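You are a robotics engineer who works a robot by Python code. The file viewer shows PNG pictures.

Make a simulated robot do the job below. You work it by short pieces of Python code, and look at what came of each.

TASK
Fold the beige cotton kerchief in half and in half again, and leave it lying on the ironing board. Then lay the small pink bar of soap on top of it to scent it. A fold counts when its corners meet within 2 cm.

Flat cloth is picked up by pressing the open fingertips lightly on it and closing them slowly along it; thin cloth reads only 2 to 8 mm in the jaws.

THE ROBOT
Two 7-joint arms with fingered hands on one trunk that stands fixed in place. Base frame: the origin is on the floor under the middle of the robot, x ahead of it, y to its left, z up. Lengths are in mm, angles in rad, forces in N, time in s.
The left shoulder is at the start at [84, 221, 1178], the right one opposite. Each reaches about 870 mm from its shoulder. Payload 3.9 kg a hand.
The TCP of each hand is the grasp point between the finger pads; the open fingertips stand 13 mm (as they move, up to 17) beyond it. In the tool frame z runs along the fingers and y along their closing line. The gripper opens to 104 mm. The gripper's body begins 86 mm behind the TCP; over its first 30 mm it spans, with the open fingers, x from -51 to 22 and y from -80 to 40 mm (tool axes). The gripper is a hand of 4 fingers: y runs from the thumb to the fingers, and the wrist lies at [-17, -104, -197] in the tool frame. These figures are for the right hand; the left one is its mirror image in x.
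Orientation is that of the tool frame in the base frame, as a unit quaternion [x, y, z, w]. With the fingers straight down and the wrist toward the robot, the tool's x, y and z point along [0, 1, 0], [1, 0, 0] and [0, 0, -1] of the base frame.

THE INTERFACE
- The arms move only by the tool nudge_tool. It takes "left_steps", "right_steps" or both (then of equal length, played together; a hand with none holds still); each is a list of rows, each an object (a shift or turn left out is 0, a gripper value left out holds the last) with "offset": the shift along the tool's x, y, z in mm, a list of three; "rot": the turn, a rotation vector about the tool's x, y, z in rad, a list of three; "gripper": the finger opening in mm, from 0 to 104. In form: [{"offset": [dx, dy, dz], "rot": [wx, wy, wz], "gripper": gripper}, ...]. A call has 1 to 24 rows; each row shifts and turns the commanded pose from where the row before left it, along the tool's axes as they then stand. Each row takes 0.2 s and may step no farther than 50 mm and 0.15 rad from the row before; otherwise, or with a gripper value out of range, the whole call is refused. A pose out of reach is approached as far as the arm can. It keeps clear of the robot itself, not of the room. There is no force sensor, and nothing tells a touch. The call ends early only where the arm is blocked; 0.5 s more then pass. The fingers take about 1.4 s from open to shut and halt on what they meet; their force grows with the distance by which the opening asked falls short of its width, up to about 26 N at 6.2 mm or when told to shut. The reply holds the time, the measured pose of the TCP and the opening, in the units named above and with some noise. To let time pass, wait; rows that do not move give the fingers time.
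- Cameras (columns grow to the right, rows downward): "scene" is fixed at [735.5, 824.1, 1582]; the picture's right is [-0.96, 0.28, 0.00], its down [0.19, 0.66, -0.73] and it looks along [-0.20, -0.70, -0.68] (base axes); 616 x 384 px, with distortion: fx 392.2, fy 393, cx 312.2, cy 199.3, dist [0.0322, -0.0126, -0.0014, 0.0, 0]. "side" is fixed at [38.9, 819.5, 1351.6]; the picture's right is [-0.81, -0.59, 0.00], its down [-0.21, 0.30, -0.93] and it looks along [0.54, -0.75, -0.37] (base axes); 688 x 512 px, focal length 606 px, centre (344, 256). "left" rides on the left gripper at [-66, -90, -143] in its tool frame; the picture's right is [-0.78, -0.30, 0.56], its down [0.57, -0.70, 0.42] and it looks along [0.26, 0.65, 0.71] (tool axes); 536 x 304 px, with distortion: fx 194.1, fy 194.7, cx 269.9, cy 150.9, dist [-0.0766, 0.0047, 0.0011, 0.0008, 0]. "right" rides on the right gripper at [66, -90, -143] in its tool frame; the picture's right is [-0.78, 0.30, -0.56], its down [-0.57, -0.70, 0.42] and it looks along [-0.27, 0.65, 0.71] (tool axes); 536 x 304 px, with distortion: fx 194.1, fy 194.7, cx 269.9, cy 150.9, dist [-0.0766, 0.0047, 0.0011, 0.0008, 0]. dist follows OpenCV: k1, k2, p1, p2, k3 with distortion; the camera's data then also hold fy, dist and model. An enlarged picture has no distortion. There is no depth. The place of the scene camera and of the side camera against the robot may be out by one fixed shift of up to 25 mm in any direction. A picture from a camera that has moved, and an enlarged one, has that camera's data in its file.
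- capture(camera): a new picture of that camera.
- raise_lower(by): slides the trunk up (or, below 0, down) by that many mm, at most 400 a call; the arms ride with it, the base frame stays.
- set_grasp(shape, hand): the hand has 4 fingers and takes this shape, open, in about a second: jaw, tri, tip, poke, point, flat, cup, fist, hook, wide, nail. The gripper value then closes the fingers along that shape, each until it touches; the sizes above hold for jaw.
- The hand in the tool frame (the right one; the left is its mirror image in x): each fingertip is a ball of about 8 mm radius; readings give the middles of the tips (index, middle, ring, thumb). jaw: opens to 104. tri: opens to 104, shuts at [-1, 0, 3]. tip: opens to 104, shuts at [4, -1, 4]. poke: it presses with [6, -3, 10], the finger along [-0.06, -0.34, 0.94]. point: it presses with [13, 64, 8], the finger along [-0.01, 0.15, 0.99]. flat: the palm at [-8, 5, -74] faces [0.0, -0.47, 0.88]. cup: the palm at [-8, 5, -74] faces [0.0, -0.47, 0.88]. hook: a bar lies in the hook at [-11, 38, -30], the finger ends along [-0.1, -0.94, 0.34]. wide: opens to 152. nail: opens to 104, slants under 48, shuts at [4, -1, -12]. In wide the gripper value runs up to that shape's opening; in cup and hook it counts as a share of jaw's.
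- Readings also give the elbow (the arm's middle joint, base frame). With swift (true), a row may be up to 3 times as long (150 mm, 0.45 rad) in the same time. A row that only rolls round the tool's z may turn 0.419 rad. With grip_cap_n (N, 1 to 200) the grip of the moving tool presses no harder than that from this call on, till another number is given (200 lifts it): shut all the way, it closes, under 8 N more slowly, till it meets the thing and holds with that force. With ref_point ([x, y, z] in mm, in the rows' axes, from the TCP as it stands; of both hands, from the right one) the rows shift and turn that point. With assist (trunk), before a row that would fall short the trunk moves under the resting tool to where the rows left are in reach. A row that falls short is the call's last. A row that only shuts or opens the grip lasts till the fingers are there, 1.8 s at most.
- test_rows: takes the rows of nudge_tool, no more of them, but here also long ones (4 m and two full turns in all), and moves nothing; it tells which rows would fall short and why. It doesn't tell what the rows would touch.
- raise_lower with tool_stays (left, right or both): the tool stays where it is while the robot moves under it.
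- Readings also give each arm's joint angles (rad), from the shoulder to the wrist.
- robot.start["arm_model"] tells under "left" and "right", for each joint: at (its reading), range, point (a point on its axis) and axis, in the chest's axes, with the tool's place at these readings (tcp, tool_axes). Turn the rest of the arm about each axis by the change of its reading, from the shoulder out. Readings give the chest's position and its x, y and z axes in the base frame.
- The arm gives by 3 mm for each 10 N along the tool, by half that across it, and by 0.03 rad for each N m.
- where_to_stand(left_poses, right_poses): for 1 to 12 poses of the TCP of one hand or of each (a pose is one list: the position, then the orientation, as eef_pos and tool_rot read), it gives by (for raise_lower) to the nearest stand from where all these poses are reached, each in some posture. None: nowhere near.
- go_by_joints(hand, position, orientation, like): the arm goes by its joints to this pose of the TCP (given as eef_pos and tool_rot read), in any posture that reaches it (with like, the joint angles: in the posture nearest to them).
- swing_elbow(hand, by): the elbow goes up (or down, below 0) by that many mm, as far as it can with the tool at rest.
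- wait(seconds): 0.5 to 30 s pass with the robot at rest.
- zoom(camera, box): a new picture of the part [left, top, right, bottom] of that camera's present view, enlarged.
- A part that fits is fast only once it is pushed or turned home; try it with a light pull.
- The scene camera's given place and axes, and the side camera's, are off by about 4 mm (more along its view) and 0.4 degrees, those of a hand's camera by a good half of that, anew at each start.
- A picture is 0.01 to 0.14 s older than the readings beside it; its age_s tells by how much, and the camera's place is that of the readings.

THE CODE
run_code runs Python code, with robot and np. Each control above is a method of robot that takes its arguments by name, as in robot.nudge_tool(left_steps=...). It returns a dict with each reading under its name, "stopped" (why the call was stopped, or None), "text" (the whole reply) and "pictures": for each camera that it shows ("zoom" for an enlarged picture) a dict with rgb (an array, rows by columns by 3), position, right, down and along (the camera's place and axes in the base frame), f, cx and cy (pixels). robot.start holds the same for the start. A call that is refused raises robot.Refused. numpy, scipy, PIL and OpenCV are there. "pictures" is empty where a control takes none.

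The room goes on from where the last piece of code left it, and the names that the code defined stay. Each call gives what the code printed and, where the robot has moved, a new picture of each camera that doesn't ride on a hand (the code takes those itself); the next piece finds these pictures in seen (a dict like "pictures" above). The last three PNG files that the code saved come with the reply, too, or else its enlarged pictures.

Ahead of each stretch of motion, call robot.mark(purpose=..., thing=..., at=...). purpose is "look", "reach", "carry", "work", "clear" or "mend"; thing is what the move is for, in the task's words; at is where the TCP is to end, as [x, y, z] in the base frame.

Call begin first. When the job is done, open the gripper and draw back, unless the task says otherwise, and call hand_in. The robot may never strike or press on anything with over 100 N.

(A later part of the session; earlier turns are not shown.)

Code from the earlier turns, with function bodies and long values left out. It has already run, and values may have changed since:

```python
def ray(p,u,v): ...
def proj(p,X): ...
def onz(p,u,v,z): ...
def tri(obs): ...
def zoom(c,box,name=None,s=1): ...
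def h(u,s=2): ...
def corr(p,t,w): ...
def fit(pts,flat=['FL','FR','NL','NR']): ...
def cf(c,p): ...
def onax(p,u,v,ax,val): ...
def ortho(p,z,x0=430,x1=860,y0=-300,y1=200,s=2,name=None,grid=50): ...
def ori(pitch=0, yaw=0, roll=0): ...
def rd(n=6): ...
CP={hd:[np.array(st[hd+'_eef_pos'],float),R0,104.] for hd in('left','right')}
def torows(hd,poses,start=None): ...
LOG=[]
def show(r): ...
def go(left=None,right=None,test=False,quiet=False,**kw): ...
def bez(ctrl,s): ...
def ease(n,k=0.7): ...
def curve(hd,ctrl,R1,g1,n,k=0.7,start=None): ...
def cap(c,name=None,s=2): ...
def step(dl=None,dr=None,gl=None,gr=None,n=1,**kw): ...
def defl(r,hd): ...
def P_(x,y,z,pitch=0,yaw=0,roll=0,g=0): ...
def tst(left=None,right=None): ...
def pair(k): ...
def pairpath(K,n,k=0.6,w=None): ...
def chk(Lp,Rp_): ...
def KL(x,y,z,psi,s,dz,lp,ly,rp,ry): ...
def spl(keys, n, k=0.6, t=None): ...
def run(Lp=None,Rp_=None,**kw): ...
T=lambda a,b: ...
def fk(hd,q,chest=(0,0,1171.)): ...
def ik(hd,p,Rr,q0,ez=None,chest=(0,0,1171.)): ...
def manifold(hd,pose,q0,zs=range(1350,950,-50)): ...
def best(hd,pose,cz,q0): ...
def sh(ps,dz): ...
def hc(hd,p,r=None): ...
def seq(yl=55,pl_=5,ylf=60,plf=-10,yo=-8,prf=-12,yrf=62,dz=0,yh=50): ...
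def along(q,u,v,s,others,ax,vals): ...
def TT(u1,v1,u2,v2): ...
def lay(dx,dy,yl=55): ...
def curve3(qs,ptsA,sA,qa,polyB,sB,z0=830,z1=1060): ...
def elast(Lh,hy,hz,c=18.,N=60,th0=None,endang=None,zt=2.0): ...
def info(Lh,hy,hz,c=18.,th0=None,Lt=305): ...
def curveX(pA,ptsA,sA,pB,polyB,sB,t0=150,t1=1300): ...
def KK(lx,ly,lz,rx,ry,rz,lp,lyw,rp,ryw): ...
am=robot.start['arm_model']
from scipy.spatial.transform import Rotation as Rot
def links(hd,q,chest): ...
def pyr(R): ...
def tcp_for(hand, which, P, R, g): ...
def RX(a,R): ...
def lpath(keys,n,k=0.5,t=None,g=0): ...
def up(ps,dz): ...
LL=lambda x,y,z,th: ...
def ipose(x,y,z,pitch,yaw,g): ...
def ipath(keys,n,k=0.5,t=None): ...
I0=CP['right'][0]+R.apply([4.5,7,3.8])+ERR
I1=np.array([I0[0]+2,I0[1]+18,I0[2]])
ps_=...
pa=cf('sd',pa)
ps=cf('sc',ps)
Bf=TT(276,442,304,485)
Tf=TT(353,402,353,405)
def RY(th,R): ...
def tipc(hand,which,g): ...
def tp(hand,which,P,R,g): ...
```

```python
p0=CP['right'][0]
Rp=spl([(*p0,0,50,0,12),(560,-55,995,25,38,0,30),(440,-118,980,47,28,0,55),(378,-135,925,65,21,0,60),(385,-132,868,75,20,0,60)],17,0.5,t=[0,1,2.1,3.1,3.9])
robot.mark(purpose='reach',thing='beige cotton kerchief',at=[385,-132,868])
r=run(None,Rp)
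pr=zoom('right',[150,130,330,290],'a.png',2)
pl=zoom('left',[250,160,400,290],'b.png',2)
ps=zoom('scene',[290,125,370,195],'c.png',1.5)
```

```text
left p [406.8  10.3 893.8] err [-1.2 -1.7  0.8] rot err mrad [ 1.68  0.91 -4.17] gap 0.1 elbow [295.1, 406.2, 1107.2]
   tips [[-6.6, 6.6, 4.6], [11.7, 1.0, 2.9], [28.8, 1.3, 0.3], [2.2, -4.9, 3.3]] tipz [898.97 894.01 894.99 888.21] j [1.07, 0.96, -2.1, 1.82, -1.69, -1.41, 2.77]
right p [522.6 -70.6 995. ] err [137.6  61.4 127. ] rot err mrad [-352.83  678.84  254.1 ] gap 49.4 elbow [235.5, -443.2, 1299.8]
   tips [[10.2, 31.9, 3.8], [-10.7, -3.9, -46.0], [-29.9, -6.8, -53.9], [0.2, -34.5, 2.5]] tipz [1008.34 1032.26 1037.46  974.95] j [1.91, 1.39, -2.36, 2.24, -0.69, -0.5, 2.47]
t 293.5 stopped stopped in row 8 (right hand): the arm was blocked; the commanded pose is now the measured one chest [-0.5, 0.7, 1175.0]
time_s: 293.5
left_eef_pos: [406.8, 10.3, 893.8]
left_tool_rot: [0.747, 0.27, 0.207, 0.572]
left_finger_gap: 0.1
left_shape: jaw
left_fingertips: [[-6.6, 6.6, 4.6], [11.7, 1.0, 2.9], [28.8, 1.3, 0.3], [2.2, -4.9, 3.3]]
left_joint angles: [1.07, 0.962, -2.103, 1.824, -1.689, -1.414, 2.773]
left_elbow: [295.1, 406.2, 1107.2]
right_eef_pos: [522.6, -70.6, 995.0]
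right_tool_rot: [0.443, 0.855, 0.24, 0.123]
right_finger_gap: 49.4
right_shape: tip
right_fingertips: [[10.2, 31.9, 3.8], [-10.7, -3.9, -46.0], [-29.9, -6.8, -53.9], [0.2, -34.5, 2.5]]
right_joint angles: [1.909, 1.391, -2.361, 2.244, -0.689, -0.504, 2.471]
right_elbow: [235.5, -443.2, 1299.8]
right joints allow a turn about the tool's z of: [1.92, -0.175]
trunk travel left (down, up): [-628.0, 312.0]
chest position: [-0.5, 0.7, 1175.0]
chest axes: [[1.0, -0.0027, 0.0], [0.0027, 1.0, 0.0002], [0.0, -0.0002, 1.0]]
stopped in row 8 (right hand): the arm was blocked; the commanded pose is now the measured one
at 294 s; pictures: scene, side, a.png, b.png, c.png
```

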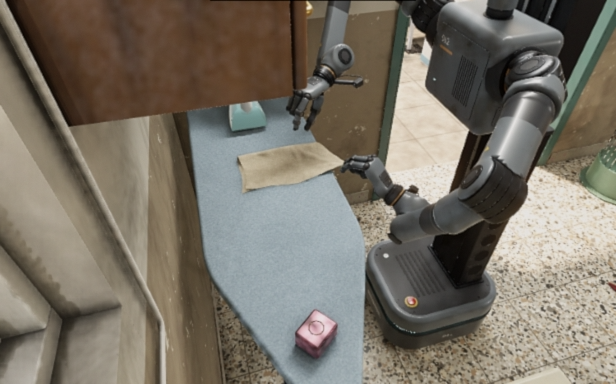

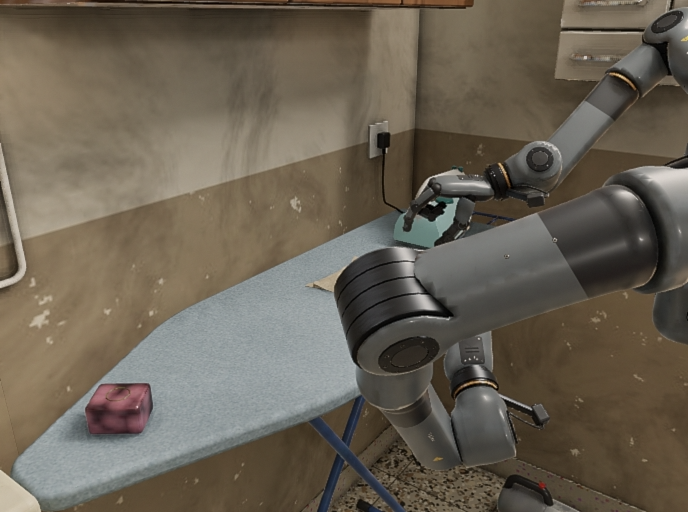

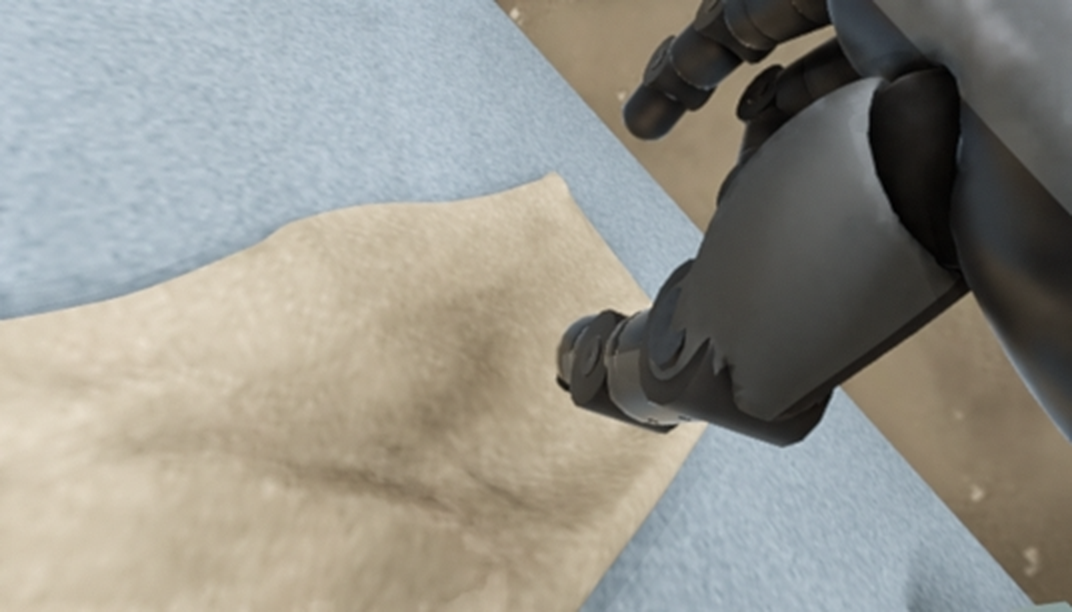

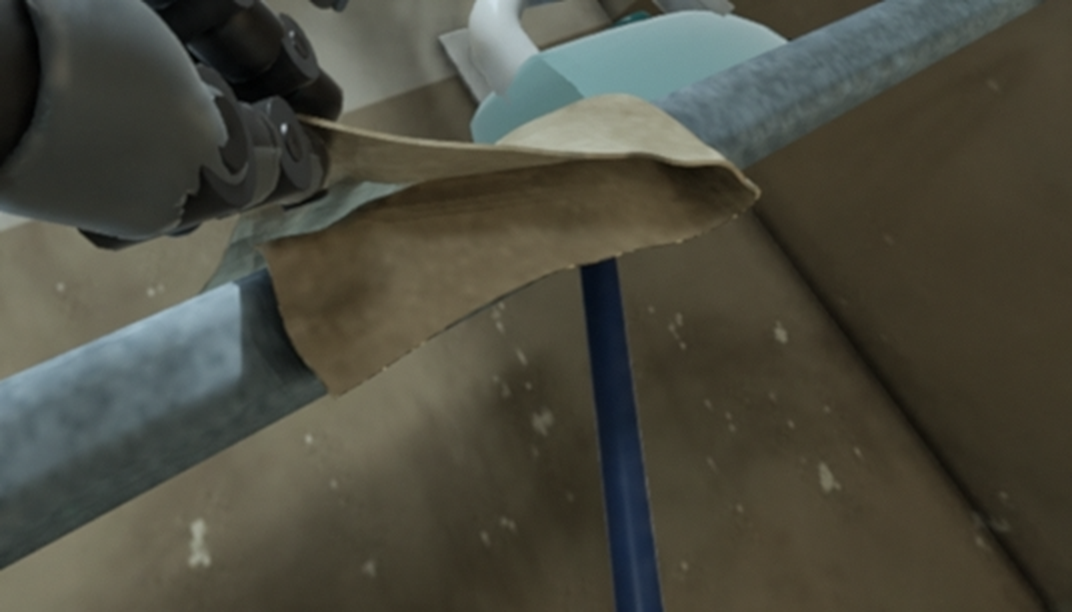

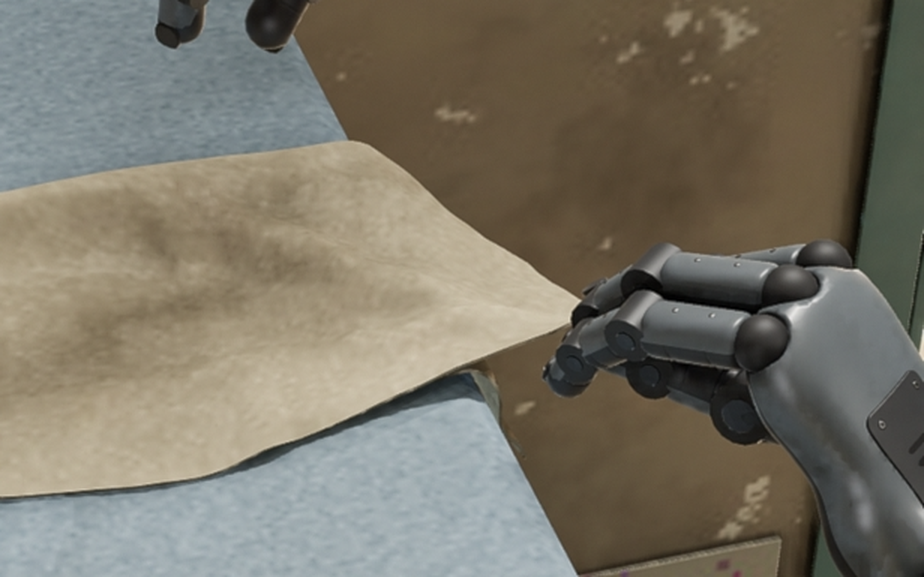

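```python
r=LOG[-1]
CP['right']=[np.array(r['right_eef_pos'],float),Rot.from_quat(r['right_tool_rot']),50.]
p3=cap('left','a.png',2)
p2=cap('side','b.png',1.5)
p1=cap('scene','c.png',2)
print(pyr(CP['right'][1]))
print(am['right']['range'])
P,A=links('right',r['right_joint angles'],r['chest position']);print(P)
```

```text
(np.float64(31.29043374094941), np.float64(35.25712988237494), np.float64(0.13235297132424534))
[[-1.15192, 2.96706], [-0.40143, 2.56563], [-2.56563, 2.56563], [0.03491, 2.51327], [-2.86234, 2.86234], [-2.00713, 2.00713], [-3.00197, 3.00197]]
[[  69.3  -152.9  1175.1 ]
 [  88.68 -214.35 1201.24]
 [ 126.47 -283.92 1236.58]
 [ 239.22 -441.1  1303.26]
 [ 305.37 -387.26 1229.09]
 [ 375.56 -192.38 1108.27]
 [ 417.14 -162.77 1087.86]
 [ 521.44  -67.64  994.36]]
at 294 s; pictures: a.png, b.png, c.png
```

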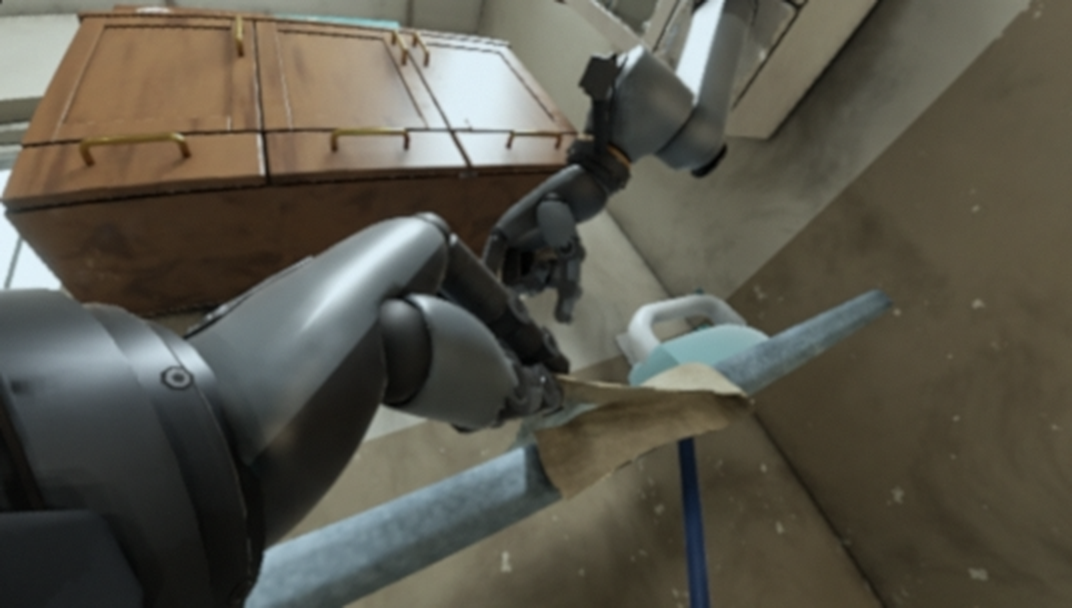

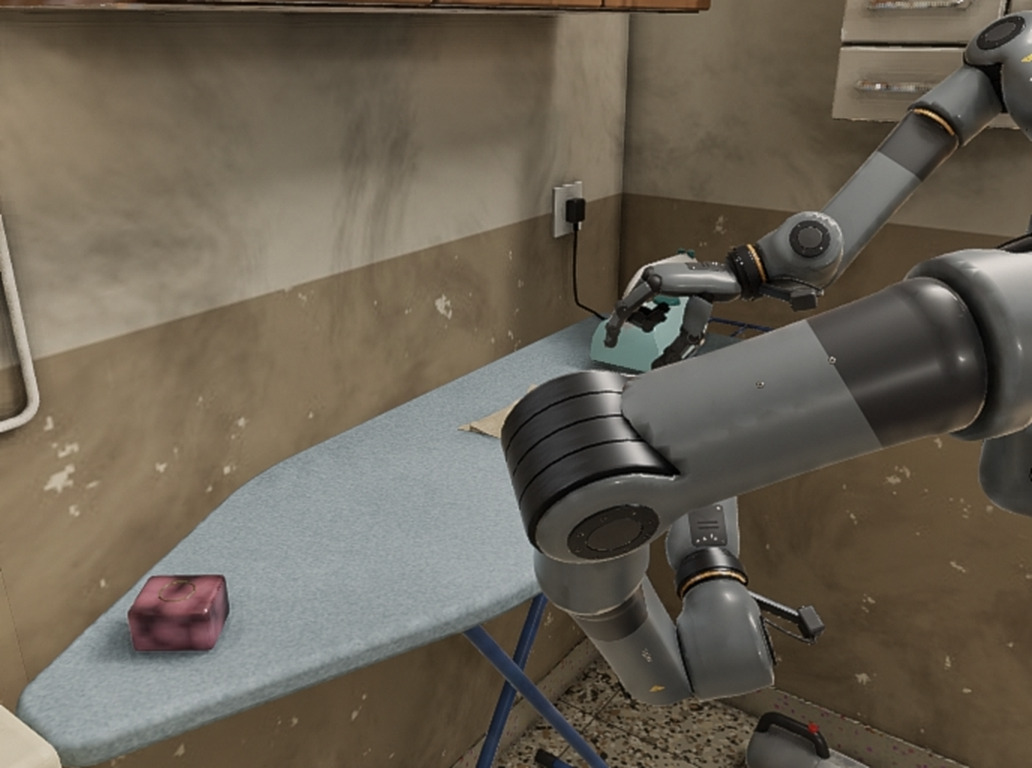

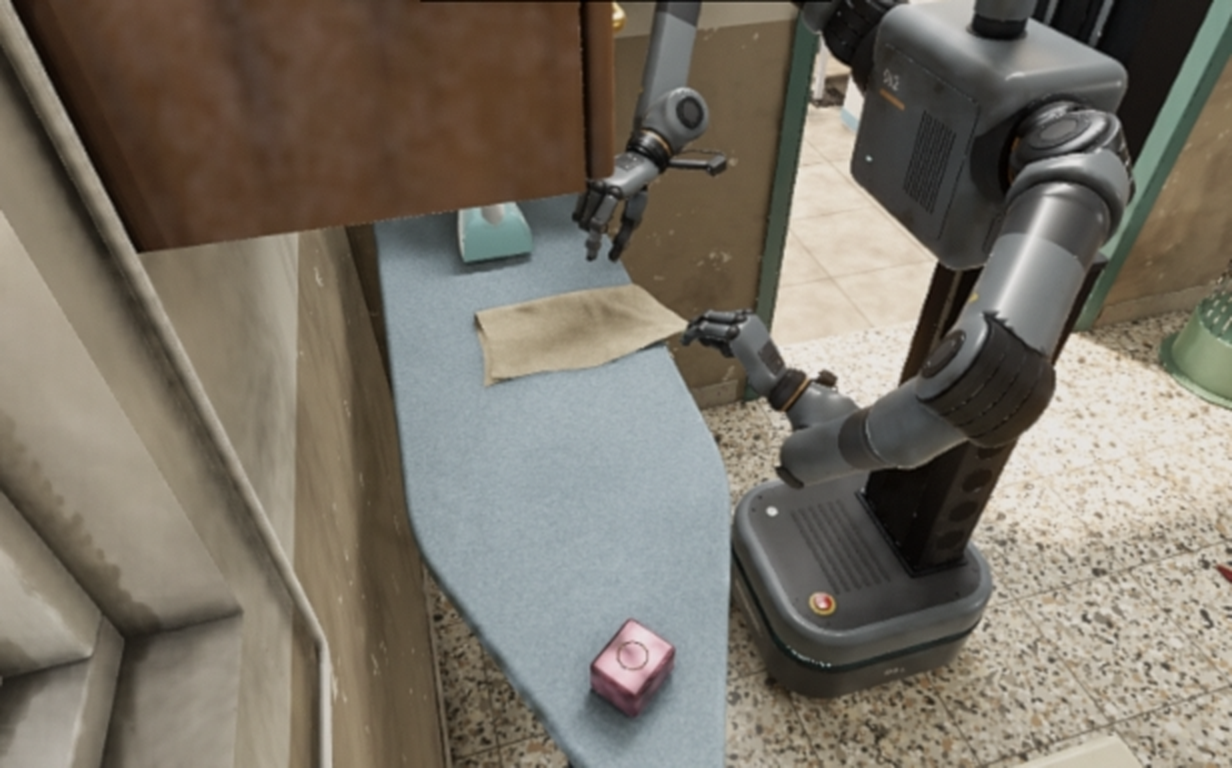

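```python
sd=cf('sd',p2); lf=hc('left',p3)
X=tri([(sd,h(833,1.5),h(118,1.5)),(lf,h(719,2),h(135,2))]);print(X)
for u,v in[(833,118),(1000,127),(843,45),(1000,48),(865,87),(950,89)]:
    print(u,v,onax(sd,h(u,1.5),h(v,1.5),1,X[0][1]))
z=zoom('side',[560,0,688,110],'a.png',1.5)
z2=zoom('left',[290,0,440,100],'b.png',2)
for q in LOG:
    if q.get('stopped'): print(q['time_s'],q['stopped'],q['right_elbow'],q['right_eef_pos'],q['right_joint angles'],q['chest position'])
```

```text
(array([ 472.63, -535.74, 1223.36]), [1.1, 1.1])
833 118 [ 471.48 -535.74 1223.46]
1000 127 [ 255.04 -535.74 1223.34]
843 45 [ 469.88 -535.74 1321.06]
1000 48 [ 271.85 -535.74 1319.28]
865 87 [ 432.61 -535.74 1266.86]
950 89 [ 322.8  -535.74 1267.98]
203.4 stopped in row 4 (right hand): the arm was blocked; the commanded pose is now the measured one [377.3, -231.5, 1270.7] [685.9, -38.7, 936.1] [1.597, 0.429, -2.227, 0.695, -0.304, 0.822, 2.096] [0.3, -1.3, 1256.0]
293.5 stopped in row 8 (right hand): the arm was blocked; the commanded pose is now the measured one [235.5, -443.2, 1299.8] [522.6, -70.6, 995.0] [1.909, 1.391, -2.361, 2.244, -0.689, -0.504, 2.471] [-0.5, 0.7, 1175.0]
at 294 s; pictures: a.png, b.png
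```

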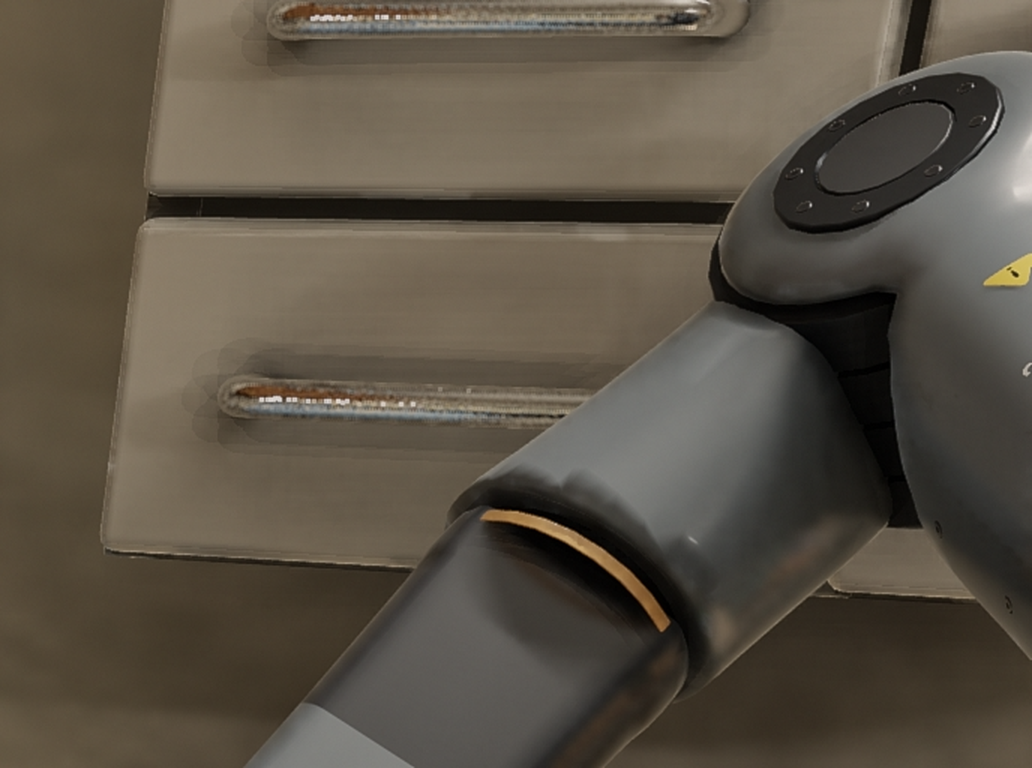

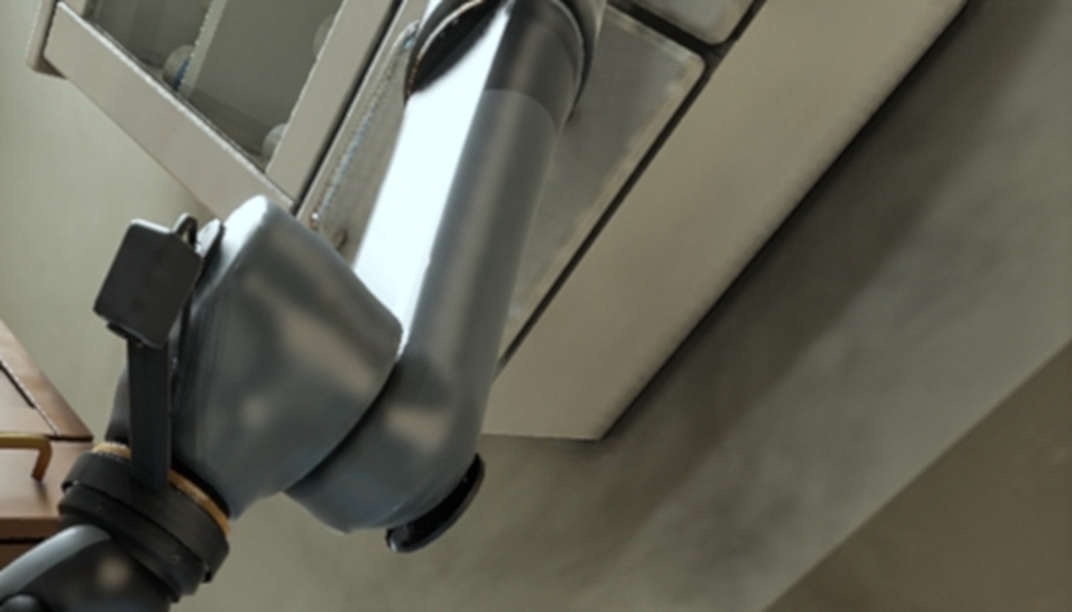

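```python
print(onz(lf,h(768,2),h(139,2),1223.4))
for q in LOG:
    if 'right_elbow' in q:
        print(q['time_s'],q['right_elbow'],q['right_eef_pos'],np.round(pyr(Rot.from_quat(q['right_tool_rot']))),np.round(q['right_joint angles'],2).tolist(),q['chest position'][2])
```

```text
[337.1, -311.1, 1067.3] [759.5, -153.3, 907.8] [-0. -0.  0.] [0.99, 0.56, -0.8, 1.21, 0.64, -1.15, 0.73] 1172.2
20.8 [335.4, -305.9, 1057.5] [763.3, -142.5, 893.0] [1. 0. 0.] [0.98, 0.53, -0.82, 1.18, 0.59, -1.1, 0.76] 1173.3
23.3 [336.5, -305.6, 1055.3] [765.1, -142.6, 892.7] [ 2. -0.  0.] [0.98, 0.53, -0.82, 1.18, 0.59, -1.1, 0.76] 1172.2
25.4 [336.5, -306.3, 1056.7] [754.5, -137.4, 902.1] [-0.  0. -0.] [0.98, 0.53, -0.8, 1.22, 0.61, -1.17, 0.76] 1172.1
26.4 [333.5, -307.4, 1052.8] [751.4, -137.0, 892.5] [ 0. -0.  0.] [0.96, 0.53, -0.81, 1.23, 0.59, -1.15, 0.77] 1173.0
31.0 [333.8, -306.0, 1054.4] [753.2, -136.9, 892.3] [ 0. -0.  0.] [0.96, 0.53, -0.81, 1.22, 0.59, -1.15, 0.77] 1173.0
33.5 [335.1, -307.8, 1055.9] [753.1, -136.7, 892.8] [ 0. -0.  0.] [0.96, 0.53, -0.81, 1.22, 0.59, -1.15, 0.77] 1172.9
34.7 [334.4, -312.1, 1062.5] [748.6, -140.1, 920.1] [ 0. -0.  0.] [0.98, 0.56, -0.78, 1.28, 0.61, -1.21, 0.76] 1172.4
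40.1 [375.7, -244.5, 1133.4] [690.1, 149.2, 1129.7] [30. 65.  0.] [1.28, 0.4, -0.71, 1.31, 1.36, -0.83, -0.19] 1172.2
45.3 [347.2, -308.8, 1088.4] [680.9, 30.0, 1029.7] [23. 73. -0.] [1.07, 0.56, -0.62, 1.38, 1.6, -1.03, -0.57] 1170.9
48.0 [335.6, -321.9, 1072.9] [690.8, -52.3, 930.1] [15. 75.  0.] [0.99, 0.58, -0.63, 1.2, 1.64, -1.13, -0.84] 1171.1
51.1 [325.2, -302.9, 1037.8] [686.7, 3.7, 941.7] [35. 78.  0.] [0.89, 0.48, -0.48, 1.18, 1.83, -1.03, -1.08] 1169.4
54.6 [347.6, -308.4, 1085.8] [690.7, 0.3, 978.1] [16. 72. -0.] [1.07, 0.57, -0.69, 1.29, 1.58, -1.06, -0.62] 1172.4
57.3 [371.2, -186.4, 1121.9] [689.0, 60.5, 899.8] [-4. 78.  0.] [1.31, 0.21, -0.89, 0.75, 1.47, -1.18, -0.73] 1172.4
60.2 [370.0, -194.4, 1115.3] [687.5, 56.7, 895.3] [-4. 78.  0.] [1.29, 0.23, -0.89, 0.79, 1.47, -1.18, -0.72] 1172.4
62.7 [349.0, -266.3, 1065.2] [687.2, 67.3, 947.2] [24. 78.  0.] [1.05, 0.4, -0.66, 1.13, 1.66, -0.99, -0.85] 1170.4
69.8 [363.5, -243.9, 1089.6] [683.5, 28.3, 897.6] [ 3. 80. -0.] [1.17, 0.37, -0.82, 0.99, 1.52, -1.16, -0.78] 1170.4
72.2 [363.5, -243.9, 1089.6] [683.5, 28.1, 897.9] [ 3. 80. -0.] [1.17, 0.37, -0.82, 0.99, 1.52, -1.16, -0.78] 1170.4
75.3 [367.8, -246.3, 1105.5] [686.0, 83.6, 989.9] [18. 80. -0.] [1.2, 0.37, -0.7, 1.08, 1.63, -1.09, -0.75] 1170.3
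77.9 [363.1, -195.9, 1084.3] [700.1, 151.9, 975.8] [34. 79.  0.] [1.17, 0.18, -0.56, 0.86, 1.73, -0.93, -1.02] 1170.8
93.1 [356.6, -220.2, 1065.2] [725.9, 86.5, 899.4] [31. 72.  0.] [1.08, 0.23, -0.57, 0.79, 1.73, -0.88, -1.11] 1170.9
95.4 [354.7, -218.1, 1146.4] [726.5, 84.8, 985.9] [31. 72.  0.] [1.08, 0.23, -0.57, 0.78, 1.74, -0.88, -1.12] 1256.4
99.2 [314.7, -376.9, 1176.9] [683.0, -126.2, 1130.3] [27. 74.  0.] [0.93, 0.78, -0.39, 1.34, 1.85, -1.22, -0.84] 1256.9
104.7 [304.7, -278.3, 1084.8] [668.6, 78.5, 972.4] [38. 72.  0.] [0.78, 0.36, -0.58, 1.25, 1.72, -0.76, -1.03] 1257.4
109.4 [300.8, -327.4, 1100.2] [650.9, 34.1, 975.0] [18. 55.  0.] [0.79, 0.56, -0.82, 1.6, 0.99, -0.76, -0.04] 1256.4
114.8 [54.9, -302.6, 979.5] [456.9, -47.7, 865.3] [75. -0.  0.] [-0.12, 0.35, -0.86, 1.37, -2.19, -1.19, 2.43] 1256.9
117.7 [40.1, -302.0, 980.0] [426.8, -47.5, 848.2] [75. -0.  0.] [-0.16, 0.35, -0.88, 1.35, -2.22, -1.25, 2.45] 1256.7
121.9 [34.2, -314.4, 983.3] [432.4, -47.2, 890.6] [75. -0.  0.] [-0.18, 0.4, -0.88, 1.52, -2.18, -1.17, 2.36] 1256.7
124.6 [34.2, -314.4, 983.3] [432.4, -47.2, 890.7] [75. -0.  0.] [-0.18, 0.4, -0.88, 1.52, -2.18, -1.17, 2.36] 1256.7
126.9 [25.4, -340.5, 995.2] [434.6, -82.6, 896.3] [75.  0.  0.] [-0.21, 0.5, -0.83, 1.59, -2.15, -1.15, 2.41] 1256.2
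128.1 [27.1, -339.5, 997.2] [433.5, -79.2, 897.0] [75.  0.  0.] [-0.21, 0.49, -0.84, 1.58, -2.16, -1.15, 2.4] 1256.2
131.6 [24.9, -340.7, 997.0] [435.1, -80.8, 894.8] [75. -0.  0.] [-0.21, 0.49, -0.84, 1.58, -2.15, -1.16, 2.4] 1256.2
142.2 [24.9, -340.7, 997.0] [435.1, -80.9, 894.8] [75. -0.  0.] [-0.21, 0.49, -0.84, 1.58, -2.15, -1.16, 2.4] 1256.2
148.8 [58.8, -325.0, 987.0] [550.8, -108.3, 1046.6] [52.  6.  0.] [-0.12, 0.41, -0.56, 2.12, -0.94, -0.59, 1.17] 1259.1
158.4 [349.3, -332.1, 1341.4] [699.2, 49.2, 1187.5] [45. 70.  0.] [1.7, 0.85, -1.92, 1.38, 0.87, 0.58, 0.95] 1257.4
172.2 [331.3, -375.0, 1323.1] [678.8, -172.9, 1022.5] [15. 72.  0.] [1.62, 0.98, -2.22, 1.14, 0.28, 0.86, 1.27] 1259.6
179.3 [365.7, -304.2, 1319.0] [677.3, -86.9, 977.3] [-3. 67.  0.] [1.69, 0.72, -2.25, 1.06, -0.09, 0.68, 1.81] 1259.0
191.6 [379.6, -240.1, 1279.7] [684.2, -44.5, 939.8] [-12.  65.  -0.] [1.6, 0.45, -2.24, 0.73, -0.28, 0.8, 2.06] 1262.4
203.4 [377.3, -231.5, 1270.7] [685.9, -38.7, 936.1] [-13.  64.   0.] [1.6, 0.43, -2.23, 0.7, -0.3, 0.82, 2.1] 1256.0
214.7 [382.3, -227.4, 1274.8] [686.4, -18.4, 934.7] [-12.  58.  -0.] [1.61, 0.42, -2.21, 0.73, -0.37, 0.75, 2.26] 1254.5
222.5 [373.2, -192.3, 1224.7] [686.7, -9.8, 901.1] [-16.  56.   0.] [1.5, 0.26, -2.21, 0.45, -0.41, 0.87, 2.31] 1254.3
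231.9 [371.0, -276.5, 1314.2] [667.4, 11.6, 965.2] [-0. 50. -0.] [1.68, 0.62, -2.11, 1.14, -0.52, 0.39, 2.49] 1257.3
237.0 [374.1, -276.8, 1311.9] [667.4, 11.4, 965.5] [-0. 50. -0.] [1.69, 0.63, -2.12, 1.14, -0.51, 0.39, 2.48] 1255.1
240.4 [370.2, -275.6, 1314.5] [667.6, 10.6, 964.6] [-0. 50. -0.] [1.68, 0.62, -2.12, 1.14, -0.51, 0.39, 2.48] 1255.1
244.1 [325.2, -390.4, 1291.3] [680.4, -144.7, 1014.2] [ 8. 60. -0.] [1.45, 1.02, -1.8, 1.18, -0.41, 0.65, 1.89] 1256.2
247.6 [381.6, -259.5, 1266.0] [686.6, -16.7, 935.4] [-6. 57.  0.] [1.56, 0.52, -2.05, 0.84, -0.48, 0.65, 2.27] 1251.8
248.8 [381.2, -251.5, 1265.3] [688.2, 5.1, 932.5] [-4. 55. -0.] [1.56, 0.49, -2.05, 0.84, -0.48, 0.59, 2.32] 1251.9
251.7 [331.7, -376.4, 1290.2] [685.4, -119.5, 1015.8] [ 7. 60.  0.] [1.47, 0.96, -1.81, 1.15, -0.44, 0.65, 1.95] 1260.4
254.5 [377.0, -244.9, 1262.5] [688.5, 9.5, 931.4] [-4. 55.  0.] [1.54, 0.47, -2.04, 0.81, -0.49, 0.6, 2.31] 1260.7
255.6 [380.6, -250.0, 1273.1] [687.4, 17.3, 943.4] [-2. 54.  0.] [1.56, 0.49, -2.03, 0.87, -0.5, 0.55, 2.35] 1260.7
257.5 [368.8, -278.8, 1221.7] [694.6, 22.1, 902.4] [10. 50.  0.] [1.35, 0.55, -1.85, 0.94, -0.48, 0.28, 2.17] 1260.7
259.2 [363.4, -293.9, 1225.9] [687.3, 11.7, 898.6] [10. 50. -0.] [1.34, 0.59, -1.85, 1.0, -0.5, 0.25, 2.16] 1260.6
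261.4 [367.4, -277.9, 1219.4] [698.3, 25.2, 902.1] [10. 50. -0.] [1.35, 0.54, -1.85, 0.92, -0.48, 0.28, 2.16] 1260.6
264.2 [360.7, -240.9, 1392.9] [518.4, 38.6, 965.4] [-15.  64.  -0.] [1.97, 0.57, -2.28, 1.52, -0.63, 0.45, 2.68] 1260.6
266.1 [337.1, -256.6, 1357.0] [519.2, 38.6, 965.9] [-15.  64.  -0.] [2.12, 0.67, -2.23, 1.57, -0.6, 0.59, 2.69] 1175.2
267.0 [337.1, -256.6, 1357.0] [519.5, 39.3, 965.0] [-15.  64.  -0.] [2.12, 0.67, -2.23, 1.57, -0.6, 0.59, 2.69] 1175.2
269.5 [329.0, -247.1, 1362.7] [464.8, -13.9, 912.9] [-25.  65.  -0.] [2.16, 0.65, -2.36, 1.72, -0.68, 0.57, 2.76] 1175.2
271.6 [365.0, -221.7, 1297.0] [567.9, 15.9, 907.8] [-23.  63.   0.] [1.96, 0.5, -2.28, 1.25, -0.55, 0.75, 2.59] 1175.2
273.5 [377.9, -200.2, 1244.4] [649.5, 27.7, 902.2] [-18.  58.  -0.] [1.78, 0.37, -2.24, 0.83, -0.45, 0.84, 2.48] 1175.2
275.8 [378.4, -188.3, 1226.7] [658.1, 37.4, 900.6] [-18.  58.  -0.] [1.75, 0.31, -2.25, 0.73, -0.43, 0.87, 2.47] 1175.2
278.9 [321.9, -373.0, 1270.3] [682.7, -138.2, 1013.0] [ 4. 60.  0.] [1.71, 1.03, -1.96, 1.18, -0.39, 0.77, 2.03] 1173.6
281.1 [288.4, -428.9, 1211.7] [689.1, -208.3, 985.1] [20. 60. -0.] [1.36, 1.19, -1.7, 1.21, -0.14, 0.75, 1.59] 1177.4
284.9 [377.6, -237.3, 1245.8] [681.6, -15.6, 937.8] [-13.  58.  -0.] [1.76, 0.5, -2.18, 0.83, -0.44, 0.85, 2.36] 1175.8
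286.5 [380.6, -193.4, 1197.6] [687.4, -2.3, 901.5] [-18.  58.  -0.] [1.66, 0.3, -2.23, 0.53, -0.4, 0.98, 2.35] 1177.3
287.7 [382.2, -199.2, 1207.5] [686.9, -8.4, 902.8] [-18.  58.  -0.] [1.68, 0.34, -2.22, 0.59, -0.42, 0.95, 2.36] 1177.2
288.8 [382.9, -188.2, 1197.1] [687.6, 9.8, 901.9] [-17.  58.   0.] [1.66, 0.29, -2.22, 0.53, -0.4, 0.96, 2.36] 1177.2
290.7 [363.5, -273.3, 1286.8] [659.1, 23.8, 958.9] [ 0. 50. -0.] [1.85, 0.67, -2.13, 1.22, -0.55, 0.47, 2.61] 1175.5
293.5 [235.5, -443.2, 1299.8] [522.6, -70.6, 995.0] [31. 35.  0.] [1.91, 1.39, -2.36, 2.24, -0.69, -0.5, 2.47] 1175.0
at 294 s; pictures: none, as the robot has not moved
```

```python
print('wall',onz(lf,h(768,2),h(139,2),1223.4))
from scipy.spatial.transform import Slerp
def fk(hd,q,chest):
    m=am[hd];P=np.array(m['point'],float);A=np.array(m['axis'],float);A/=np.linalg.norm(A,axis=1)[:,None];dq=np.array(q)-np.array(m['at'])
    P=np.vstack([P,np.array(m['tcp'],float)]);M=np.array(m['tool_axes'],float).T
    for i in range(7):
        Ri=Rot.from_rotvec(A[i]*dq[i]).as_matrix()
        P[i+1:]=(P[i+1:]-P[i])@Ri.T+P[i];A[i+1:]=A[i+1:]@Ri.T;M=Ri@M
    return P+np.array(chest),A,Rot.from_matrix(M)
def jac(P,A):
    return np.vstack([np.cross(A,P[7]-P[:7]).T/1000,A.T])
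def iks(hd,q,chest,p,R,W=None,it=6):
    q=np.array(q,float);W=np.ones(7) if W is None else W
    lo,hi=np.array(am[hd]['range']).T
    for _ in range(it):
        P,A,M=fk(hd,q,chest);e=np.r_[(p-P[7])/1000,(R*M.inv()).as_rotvec()]
        if np.linalg.norm(e)<2e-4: break
        J=jac(P,A)*W;q=np.clip(q+W*(J.T@np.linalg.solve(J@J.T+1e-6*np.eye(6),e)),lo,hi)
    return q
def follow(hd,q,chest,poses,W=None,sub=3):
    P,A,M=fk(hd,q,chest);p,R=P[7],M;out=[]
    for p2,R2,*_ in poses:
        n=max(sub,int(np.linalg.norm(p2-p)/10),int((R2*R.inv()).magnitude()/0.05))
        for s in np.arange(1,n+1)/n:
            q=iks(hd,q,chest,p+(p2-p)*s,Rot.from_rotvec((R2*R.inv()).as_rotvec()*s)*R,W)
        p,R=np.array(p2),R2;out.append(q)
    return out
L=[q for q in LOG if 'right_elbow' in q]
r=L[-1];P,A,M=fk('right',r['right_joint angles'],r['chest position']);print(P[7],r['right_eef_pos'],(M*Rot.from_quat(r['right_tool_rot']).inv()).as_rotvec())
for hd in('right','left'):
  for a,b in zip(L[:-1],L[1:]):
    d=np.linalg.norm(np.array(a[hd+'_eef_pos'])-b[hd+'_eef_pos'])
    if d>90 and abs(a['chest position'][2]-b['chest position'][2])<15:
        Pb,_,Mb=fk(hd,b[hd+'_joint angles'],b['chest position'])
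        q=follow(hd,a[hd+'_joint angles'],b['chest position'],[(Pb[7],Mb)])[-1]
        print(hd,b['time_s'],round(d),'dq',np.round(q-b[hd+'_joint angles'],2),'dE',np.round(fk(hd,q,b['chest position'])[0][3]-Pb[3]))
t=robot.test_rows(right_steps=[{'offset':[0,0,-5]}]);print(t.keys())
```

```text
wall [ 473.27 -694.95 1223.4 ]
[521.44 -67.64 994.36] [522.6, -70.6, 995.0] [-0.  0.  0.]
right 40.1 362 dq [-0.03 -0.05  0.07 -0.01 -0.06 -0.05 -0.02] dE [ -2.   9. -11.]
right 45.3 156 dq [ 0.    0.01 -0.01  0.    0.01  0.01 -0.  ] dE [ 0. -1.  2.]
right 48.0 130 dq [ 0.    0.01 -0.01  0.    0.01  0.01 -0.  ] dE [ 0. -1.  2.]
right 57.3 99 dq [ 0.01  0.01 -0.02  0.    0.02  0.01  0.  ] dE [ 0. -1.  2.]
right 75.3 107 dq [-0.   -0.01  0.01  0.   -0.01 -0.01  0.  ] dE [-0.  1. -2.]
right 93.1 104 dq [-0.   -0.01  0.02  0.   -0.02 -0.01  0.  ] dE [-1.  1. -1.]
right 99.2 259 dq [ 0.01  0.01 -0.02  0.    0.02  0.01 -0.  ] dE [-0. -2.  3.]
right 104.7 259 dq [-0.   -0.01  0.01  0.   -0.01 -0.01  0.  ] dE [-1.  1. -1.]
right 114.8 237 dq [-0.49 -0.76  0.48  0.08  1.93  2.12 -2.71] dE [-93. 210.  42.]
right 148.8 193 dq [ 0.01  0.03 -0.01  0.   -0.   -0.02  0.03] dE [ 4. -8.  3.]
right 158.4 258 dq [-0.2   0.01  0.29 -0.07 -0.42 -0.05  0.25] dE [  1. -14. -47.]
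right 172.2 277 dq [ 0.11 -0.06 -0.22  0.04  0.24  0.01 -0.12] dE [ 6. 18. 22.]
right 179.3 97 dq [ 0.09 -0.05 -0.19  0.05  0.27 -0.03 -0.15] dE [ 1. 18. 20.]
right 244.1 164 dq [-0.    0.    0.01 -0.   -0.01  0.    0.  ] dE [-0. -0. -1.]
right 247.6 150 dq [ 0.   -0.   -0.01  0.    0.01 -0.   -0.  ] dE [0. 0. 1.]
right 251.7 150 dq [ 0. -0. -0.  0.  0. -0. -0.] dE [0. 0. 0.]
right 254.5 154 dq [ 0.   -0.   -0.01  0.    0.01 -0.   -0.01] dE [0. 0. 1.]
right 264.2 191 dq [ 0.01 -0.   -0.01  0.    0.02 -0.01 -0.01] dE [-0.  2.  2.]
right 269.5 92 dq [-0.    0.    0.   -0.   -0.01  0.    0.  ] dE [ 0. -1. -1.]
right 271.6 107 dq [-0.  0.  0. -0. -0.  0.  0.] dE [ 0. -0. -0.]
right 278.9 210 dq [ 0.01 -0.   -0.01  0.    0.01 -0.   -0.  ] dE [-0.  0.  1.]
right 284.9 199 dq [ 0.01 -0.   -0.02  0.01  0.03 -0.01 -0.01] dE [-0.  1.  2.]
right 293.5 170 dq [ 0.21 -0.11 -0.2  -0.02 -0.09 -0.05  0.23] dE [10. 28. 36.]
left 40.1 408 dq [-0.02  0.    0.02  0.   -0.01  0.    0.  ] dE [ 2.  1. -3.]
left 45.3 176 dq [-0.33  0.07  0.26  0.02 -0.2  -0.29  0.09] dE [ 62.  40. -60.]
left 48.0 129 dq [ 0.07 -0.03 -0.05 -0.01  0.07  0.07 -0.02] dE [-14. -11.  12.]
left 51.1 142 dq [-0.03  0.02  0.02  0.   -0.03 -0.04 -0.01] dE [ 7.  8. -5.]
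left 99.2 282 dq [ 0.01 -0.   -0.01 -0.    0.01  0.01 -0.  ] dE [-2. -1.  2.]
left 104.7 377 dq [ 0.34 -0.28 -0.26  0.    0.14  0.29  0.23] dE [  3. -94.  74.]
left 148.8 191 dq [-0.03 -0.01  0.03 -0.   -0.    0.   -0.02] dE [-2. -0. -6.]
left 158.4 213 dq [-0.07 -0.01  0.06  0.   -0.03 -0.05  0.01] dE [  9.   3. -15.]
left 172.2 278 dq [-0.03  0.    0.02  0.   -0.03 -0.02  0.  ] dE [ 3.  2. -6.]
left 179.3 90 dq [-0.04  0.01  0.03  0.   -0.03 -0.04  0.  ] dE [  4.   6. -11.]
left 237.0 92 dq [ 0.24 -0.24 -0.43 -0.01  0.37 -0.29 -0.  ] dE [ 52. -65.  21.]
left 244.1 221 dq [-0.04  0.01  0.03  0.   -0.    0.01 -0.04] dE [ -3.   6. -11.]
left 247.6 149 dq [-0.02  0.01  0.02  0.   -0.01  0.01 -0.  ] dE [-3.  2. -2.]
left 251.7 157 dq [-0.02  0.01  0.02  0.   -0.    0.01 -0.02] dE [-2.  3. -5.]
left 254.5 144 dq [ 0.01 -0.01 -0.01 -0.    0.01 -0.01 -0.  ] dE [ 2. -2.  2.]
left 278.9 191 dq [-0.06  0.01  0.04  0.    0.01  0.01 -0.06] dE [  1.   7. -14.]
left 284.9 195 dq [ 0.05 -0.02 -0.05 -0.    0.02 -0.04  0.01] dE [ 7. -7.  7.]
dict_keys(['stopped', 'text', 'every row is in reach', 'right fingertips at the last pose, as now bent (base frame)', 'pictures'])
at 294 s; pictures: scene, side
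```

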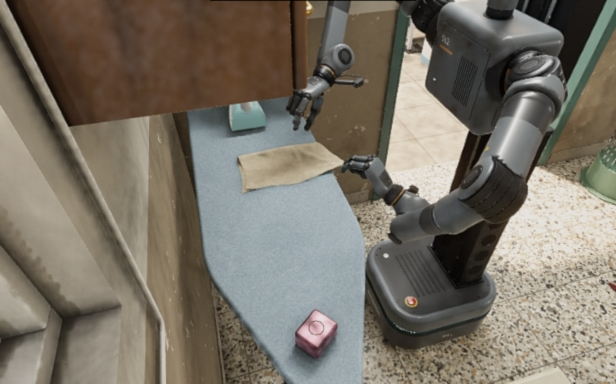

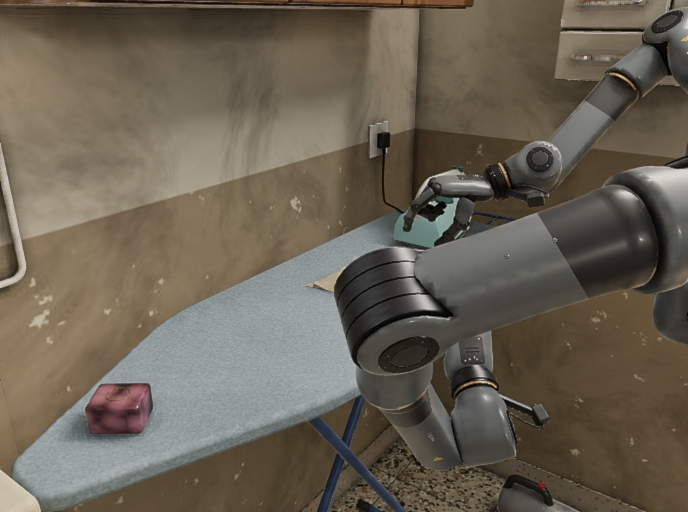

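```python
def boxd(p,lo,hi): 
    return np.linalg.norm(np.maximum(0,np.maximum(np.array(lo)-p,p-np.array(hi))),axis=-1)
def armpts(P):
    return np.vstack([P[i]+(P[i+1]-P[i])*s for i in range(1,6) for s in (0,.25,.5,.75)]+[P[6]])
def clear(hd,q,chest):
    P,A,M=fk(hd,q,chest);X=armpts(P)
    cam=P[7]+M.apply([66 if hd=='right' else -66,-90,-143])
    return dict(cup=round(boxd(X,[-100,-700,1223],[475,-510,2000]).min()),cab=round(boxd(X,[610,-700,1340],[900,430,2000]).min()),brd=round(boxd(X,[446,-600,850],[822,570,881]).min()),cam=round(float(boxd(cam,[446,-600,850],[822,570,881]))),E=np.round(P[3]).tolist())
def swivel(hd,q,chest,step,n):
    q=np.array(q,float);P0,_,M0=fk(hd,q,chest);out=[];v0=None
    for _ in range(n):
        P,A,M=fk(hd,q,chest);J=jac(P,A);v=np.linalg.svd(J)[2][-1]
        if v0 is None:
            if (fk(hd,q+1e-3*v,chest)[0][3][2]-P[3][2])*step<0: v=-v
        elif v@v0<0: v=-v
        v0=v;q=iks(hd,q+abs(step)*v,chest,P0[7],M0);out.append(q)
    return out
r=LOG[-1];chest=r['chest position'];qr=np.array(r['right_joint angles']);ql=np.array(r['left_joint angles'])
for q in swivel('right',qr,chest,-0.15,24): print(np.round(q,2),clear('right',q,chest))
GR=ori(75,20);GL=ori(75,-25)
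Rp=[(np.array([440,-118,980.]),ori(47,28),60),(np.array([378,-135,925.]),ori(65,21),60),(np.array([385,-132,868.]),GR,60),tp('right','thumb',(441,-112,836),GR,60),(np.array([425,-114,888.]),GR,0)]
Lp=[(np.array([370,30,880.]),ori(75,-40),60),(np.array([385,15,866.]),GL,60),tp('left','thumb',(441,-4,836),GL,60),(np.array([425,-2,888.]),GL,0)]
for x,z,th in[(458,935,25),(497,985,40),(554,1005,60),(596,976,78),(634,943,92),(672,904,97)]:
    dy=12*(x-425)/250
    Lp.append((np.array([x,-2+dy,z]),RY(th,GL),0));Rp.append((np.array([x-3,-114+dy,z]),RY(th,GR),0))
print('right as is')
for p,q in zip(Rp,follow('right',qr,chest,Rp)): print(np.round(p[0]),np.round(q,2),clear('right',q,chest))
print('left as is')
for p,q in zip(Lp,follow('left',ql,chest,Lp)): print(np.round(p[0]),np.round(q,2),clear('left',q,chest))
```

```text
[ 1.83  1.42 -2.28  2.25 -0.65 -0.49  2.39] {'cup': 62, 'cab': 317, 'brd': 209, 'cam': 208, 'E': [236.0, -448.0, 1291.0]}
[ 1.74  1.44 -2.19  2.26 -0.61 -0.48  2.32] {'cup': 55, 'cab': 317, 'brd': 209, 'cam': 208, 'E': [233.0, -455.0, 1280.0]}
[ 1.66  1.46 -2.11  2.27 -0.57 -0.48  2.24] {'cup': 50, 'cab': 317, 'brd': 209, 'cam': 208, 'E': [230.0, -460.0, 1269.0]}
[ 1.57  1.47 -2.02  2.28 -0.52 -0.47  2.17] {'cup': 45, 'cab': 317, 'brd': 209, 'cam': 208, 'E': [227.0, -465.0, 1258.0]}
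[ 1.49  1.48 -1.93  2.29 -0.48 -0.47  2.1 ] {'cup': 41, 'cab': 317, 'brd': 209, 'cam': 208, 'E': [224.0, -469.0, 1248.0]}
[ 1.4   1.49 -1.84  2.3  -0.44 -0.47  2.03] {'cup': 37, 'cab': 317, 'brd': 209, 'cam': 208, 'E': [221.0, -473.0, 1238.0]}
[ 1.31  1.49 -1.75  2.31 -0.39 -0.47  1.96] {'cup': 34, 'cab': 317, 'brd': 209, 'cam': 208, 'E': [218.0, -476.0, 1228.0]}
[ 1.23  1.49 -1.66  2.32 -0.35 -0.47  1.89] {'cup': 32, 'cab': 317, 'brd': 209, 'cam': 208, 'E': [215.0, -478.0, 1218.0]}
[ 1.14  1.48 -1.57  2.32 -0.3  -0.48  1.82] {'cup': 33, 'cab': 317, 'brd': 209, 'cam': 208, 'E': [212.0, -481.0, 1208.0]}
[ 1.06  1.47 -1.48  2.33 -0.26 -0.48  1.75] {'cup': 37, 'cab': 317, 'brd': 209, 'cam': 208, 'E': [209.0, -483.0, 1197.0]}
[ 0.97  1.46 -1.39  2.34 -0.21 -0.49  1.68] {'cup': 45, 'cab': 317, 'brd': 209, 'cam': 208, 'E': [206.0, -484.0, 1186.0]}
[ 0.89  1.45 -1.31  2.35 -0.16 -0.5   1.6 ] {'cup': 54, 'cab': 317, 'brd': 209, 'cam': 208, 'E': [203.0, -486.0, 1175.0]}
[ 0.81  1.43 -1.22  2.35 -0.11 -0.51  1.52] {'cup': 64, 'cab': 317, 'brd': 209, 'cam': 208, 'E': [200.0, -487.0, 1163.0]}
[ 0.74  1.4  -1.14  2.36 -0.06 -0.52  1.44] {'cup': 76, 'cab': 317, 'brd': 209, 'cam': 208, 'E': [196.0, -487.0, 1151.0]}
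[ 0.66  1.37 -1.06  2.36 -0.01 -0.54  1.36] {'cup': 89, 'cab': 317, 'brd': 209, 'cam': 208, 'E': [193.0, -487.0, 1137.0]}
[ 0.59  1.33 -0.98  2.37  0.04 -0.56  1.27] {'cup': 103, 'cab': 317, 'brd': 209, 'cam': 208, 'E': [189.0, -485.0, 1123.0]}
[ 0.53  1.29 -0.91  2.38  0.09 -0.58  1.18] {'cup': 119, 'cab': 317, 'brd': 209, 'cam': 208, 'E': [185.0, -483.0, 1107.0]}
[ 0.46  1.24 -0.84  2.38  0.14 -0.61  1.09] {'cup': 136, 'cab': 317, 'brd': 209, 'cam': 208, 'E': [180.0, -480.0, 1091.0]}
[ 0.41  1.19 -0.78  2.39  0.19 -0.64  1.  ] {'cup': 152, 'cab': 317, 'brd': 209, 'cam': 208, 'E': [175.0, -475.0, 1073.0]}
[ 0.35  1.13 -0.72  2.39  0.23 -0.67  0.9 ] {'cup': 168, 'cab': 317, 'brd': 209, 'cam': 208, 'E': [170.0, -469.0, 1055.0]}
[ 0.3   1.06 -0.66  2.4   0.27 -0.71  0.81] {'cup': 186, 'cab': 317, 'brd': 209, 'cam': 208, 'E': [164.0, -461.0, 1036.0]}
[ 0.26  0.99 -0.61  2.4   0.31 -0.75  0.71] {'cup': 204, 'cab': 317, 'brd': 209, 'cam': 208, 'E': [159.0, -450.0, 1016.0]}
[ 0.22  0.91 -0.56  2.4   0.34 -0.8   0.61] {'cup': 219, 'cab': 317, 'brd': 209, 'cam': 208, 'E': [153.0, -437.0, 996.0]}
[ 0.19  0.82 -0.52  2.4   0.36 -0.84  0.52] {'cup': 236, 'cab': 317, 'brd': 209, 'cam': 208, 'E': [147.0, -421.0, 976.0]}
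right as is
[ 440. -118.  980.] [ 1.65  1.6  -2.49  2.44 -1.18 -0.96  2.53] {'cup': 27, 'cab': 418, 'brd': 206, 'cam': 225, 'E': [185.0, -483.0, 1261.0]}
[ 378. -135.  925.] [ 1.16  1.22 -2.43  2.22 -1.4  -1.71  2.46] {'cup': 84, 'cab': 400, 'brd': 224, 'cam': 249, 'E': [253.0, -457.0, 1159.0]}
[ 385. -132.  868.] [ 0.95  0.98 -2.31  1.88 -1.43 -1.9   2.51] {'cup': 165, 'cab': 427, 'brd': 205, 'cam': 237, 'E': [269.0, -422.0, 1083.0]}
[ 448. -110.  874.] [ 1.02  0.94 -2.23  1.81 -1.31 -1.79  2.57] {'cup': 165, 'cab': 407, 'brd': 148, 'cam': 174, 'E': [287.0, -409.0, 1092.0]}
[ 425. -114.  888.] [ 1.03  0.98 -2.26  1.9  -1.35 -1.82  2.52] {'cup': 154, 'cab': 407, 'brd': 171, 'cam': 196, 'E': [282.0, -418.0, 1100.0]}
[ 455. -112.  935.] [ 1.33  1.31 -2.3   2.3  -1.05 -1.34  2.57] {'cup': 55, 'cab': 385, 'brd': 166, 'cam': 189, 'E': [251.0, -459.0, 1201.0]}
[ 494. -111.  985.] [ 1.6   1.53 -2.26  2.43 -0.64 -0.91  2.49] {'cup': 37, 'cab': 376, 'brd': 198, 'cam': 213, 'E': [210.0, -473.0, 1258.0]}
[ 551. -108. 1005.] [ 1.93  1.46 -2.28  2.31  0.14 -0.54  2.2 ] {'cup': 61, 'cab': 272, 'brd': 239, 'cam': 251, 'E': [224.0, -449.0, 1306.0]}
[ 593. -106.  976.] [ 2.19  1.1  -2.52  2.05  0.83 -0.2   1.97] {'cup': 142, 'cab': 207, 'brd': 236, 'cam': 255, 'E': [275.0, -368.0, 1364.0]}
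[ 631. -104.  943.] [ 2.25  0.72 -2.57  1.68  0.5   0.36  2.62] {'cup': 244, 'cab': 144, 'brd': 269, 'cam': 307, 'E': [313.0, -266.0, 1380.0]}
[ 669. -102.  904.] [ 1.88  0.67 -2.57  1.17  0.04  0.59  3.  ] {'cup': 228, 'cab': 171, 'brd': 179, 'cam': 206, 'E': [359.0, -282.0, 1285.0]}
left as is
[370.  30. 880.] [ 0.91  0.95 -2.1   1.88 -1.65 -1.54  2.55] {'cup': 732, 'cab': 431, 'brd': 191, 'cam': 243, 'E': [271.0, 416.0, 1073.0]}
[385.  15. 866.] [ 0.76  0.79 -1.99  1.82 -1.5  -1.65  2.33] {'cup': 722, 'cab': 474, 'brd': 190, 'cam': 238, 'E': [259.0, 389.0, 1020.0]}
[447.  -7. 874.] [ 0.83  0.75 -1.91  1.73 -1.4  -1.55  2.39] {'cup': 700, 'cab': 453, 'brd': 142, 'cam': 175, 'E': [280.0, 373.0, 1029.0]}
[425.  -2. 888.] [ 0.83  0.79 -1.93  1.82 -1.43 -1.58  2.33] {'cup': 696, 'cab': 454, 'brd': 164, 'cam': 196, 'E': [276.0, 383.0, 1034.0]}
[458.  -0. 935.] [ 0.97  1.02 -1.83  2.21 -0.94 -1.28  2.27] {'cup': 647, 'cab': 411, 'brd': 157, 'cam': 186, 'E': [276.0, 424.0, 1100.0]}
[497.   1. 985.] [ 1.15  1.17 -1.69  2.36 -0.43 -1.06  2.19] {'cup': 620, 'cab': 374, 'brd': 190, 'cam': 211, 'E': [278.0, 439.0, 1161.0]}
[ 554.    4. 1005.] [ 1.42  1.2  -1.64  2.26  0.31 -0.79  2.  ] {'cup': 609, 'cab': 273, 'brd': 233, 'cam': 251, 'E': [290.0, 427.0, 1222.0]}
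[596.   6. 976.] [ 1.6   1.08 -1.73  2.01  0.97 -0.62  1.69] {'cup': 615, 'cab': 215, 'brd': 229, 'cam': 255, 'E': [316.0, 391.0, 1251.0]}
[634.   8. 943.] [ 1.63  0.89 -1.72  1.66  1.61 -0.65  1.21] {'cup': 633, 'cab': 196, 'brd': 206, 'cam': 238, 'E': [347.0, 344.0, 1247.0]}
[672.  10. 904.] [ 1.53  0.7  -1.64  1.31  1.82 -0.75  0.94] {'cup': 656, 'cab': 211, 'brd': 169, 'cam': 202, 'E': [367.0, 305.0, 1206.0]}
at 294 s; pictures: none, as the robot has not moved
```

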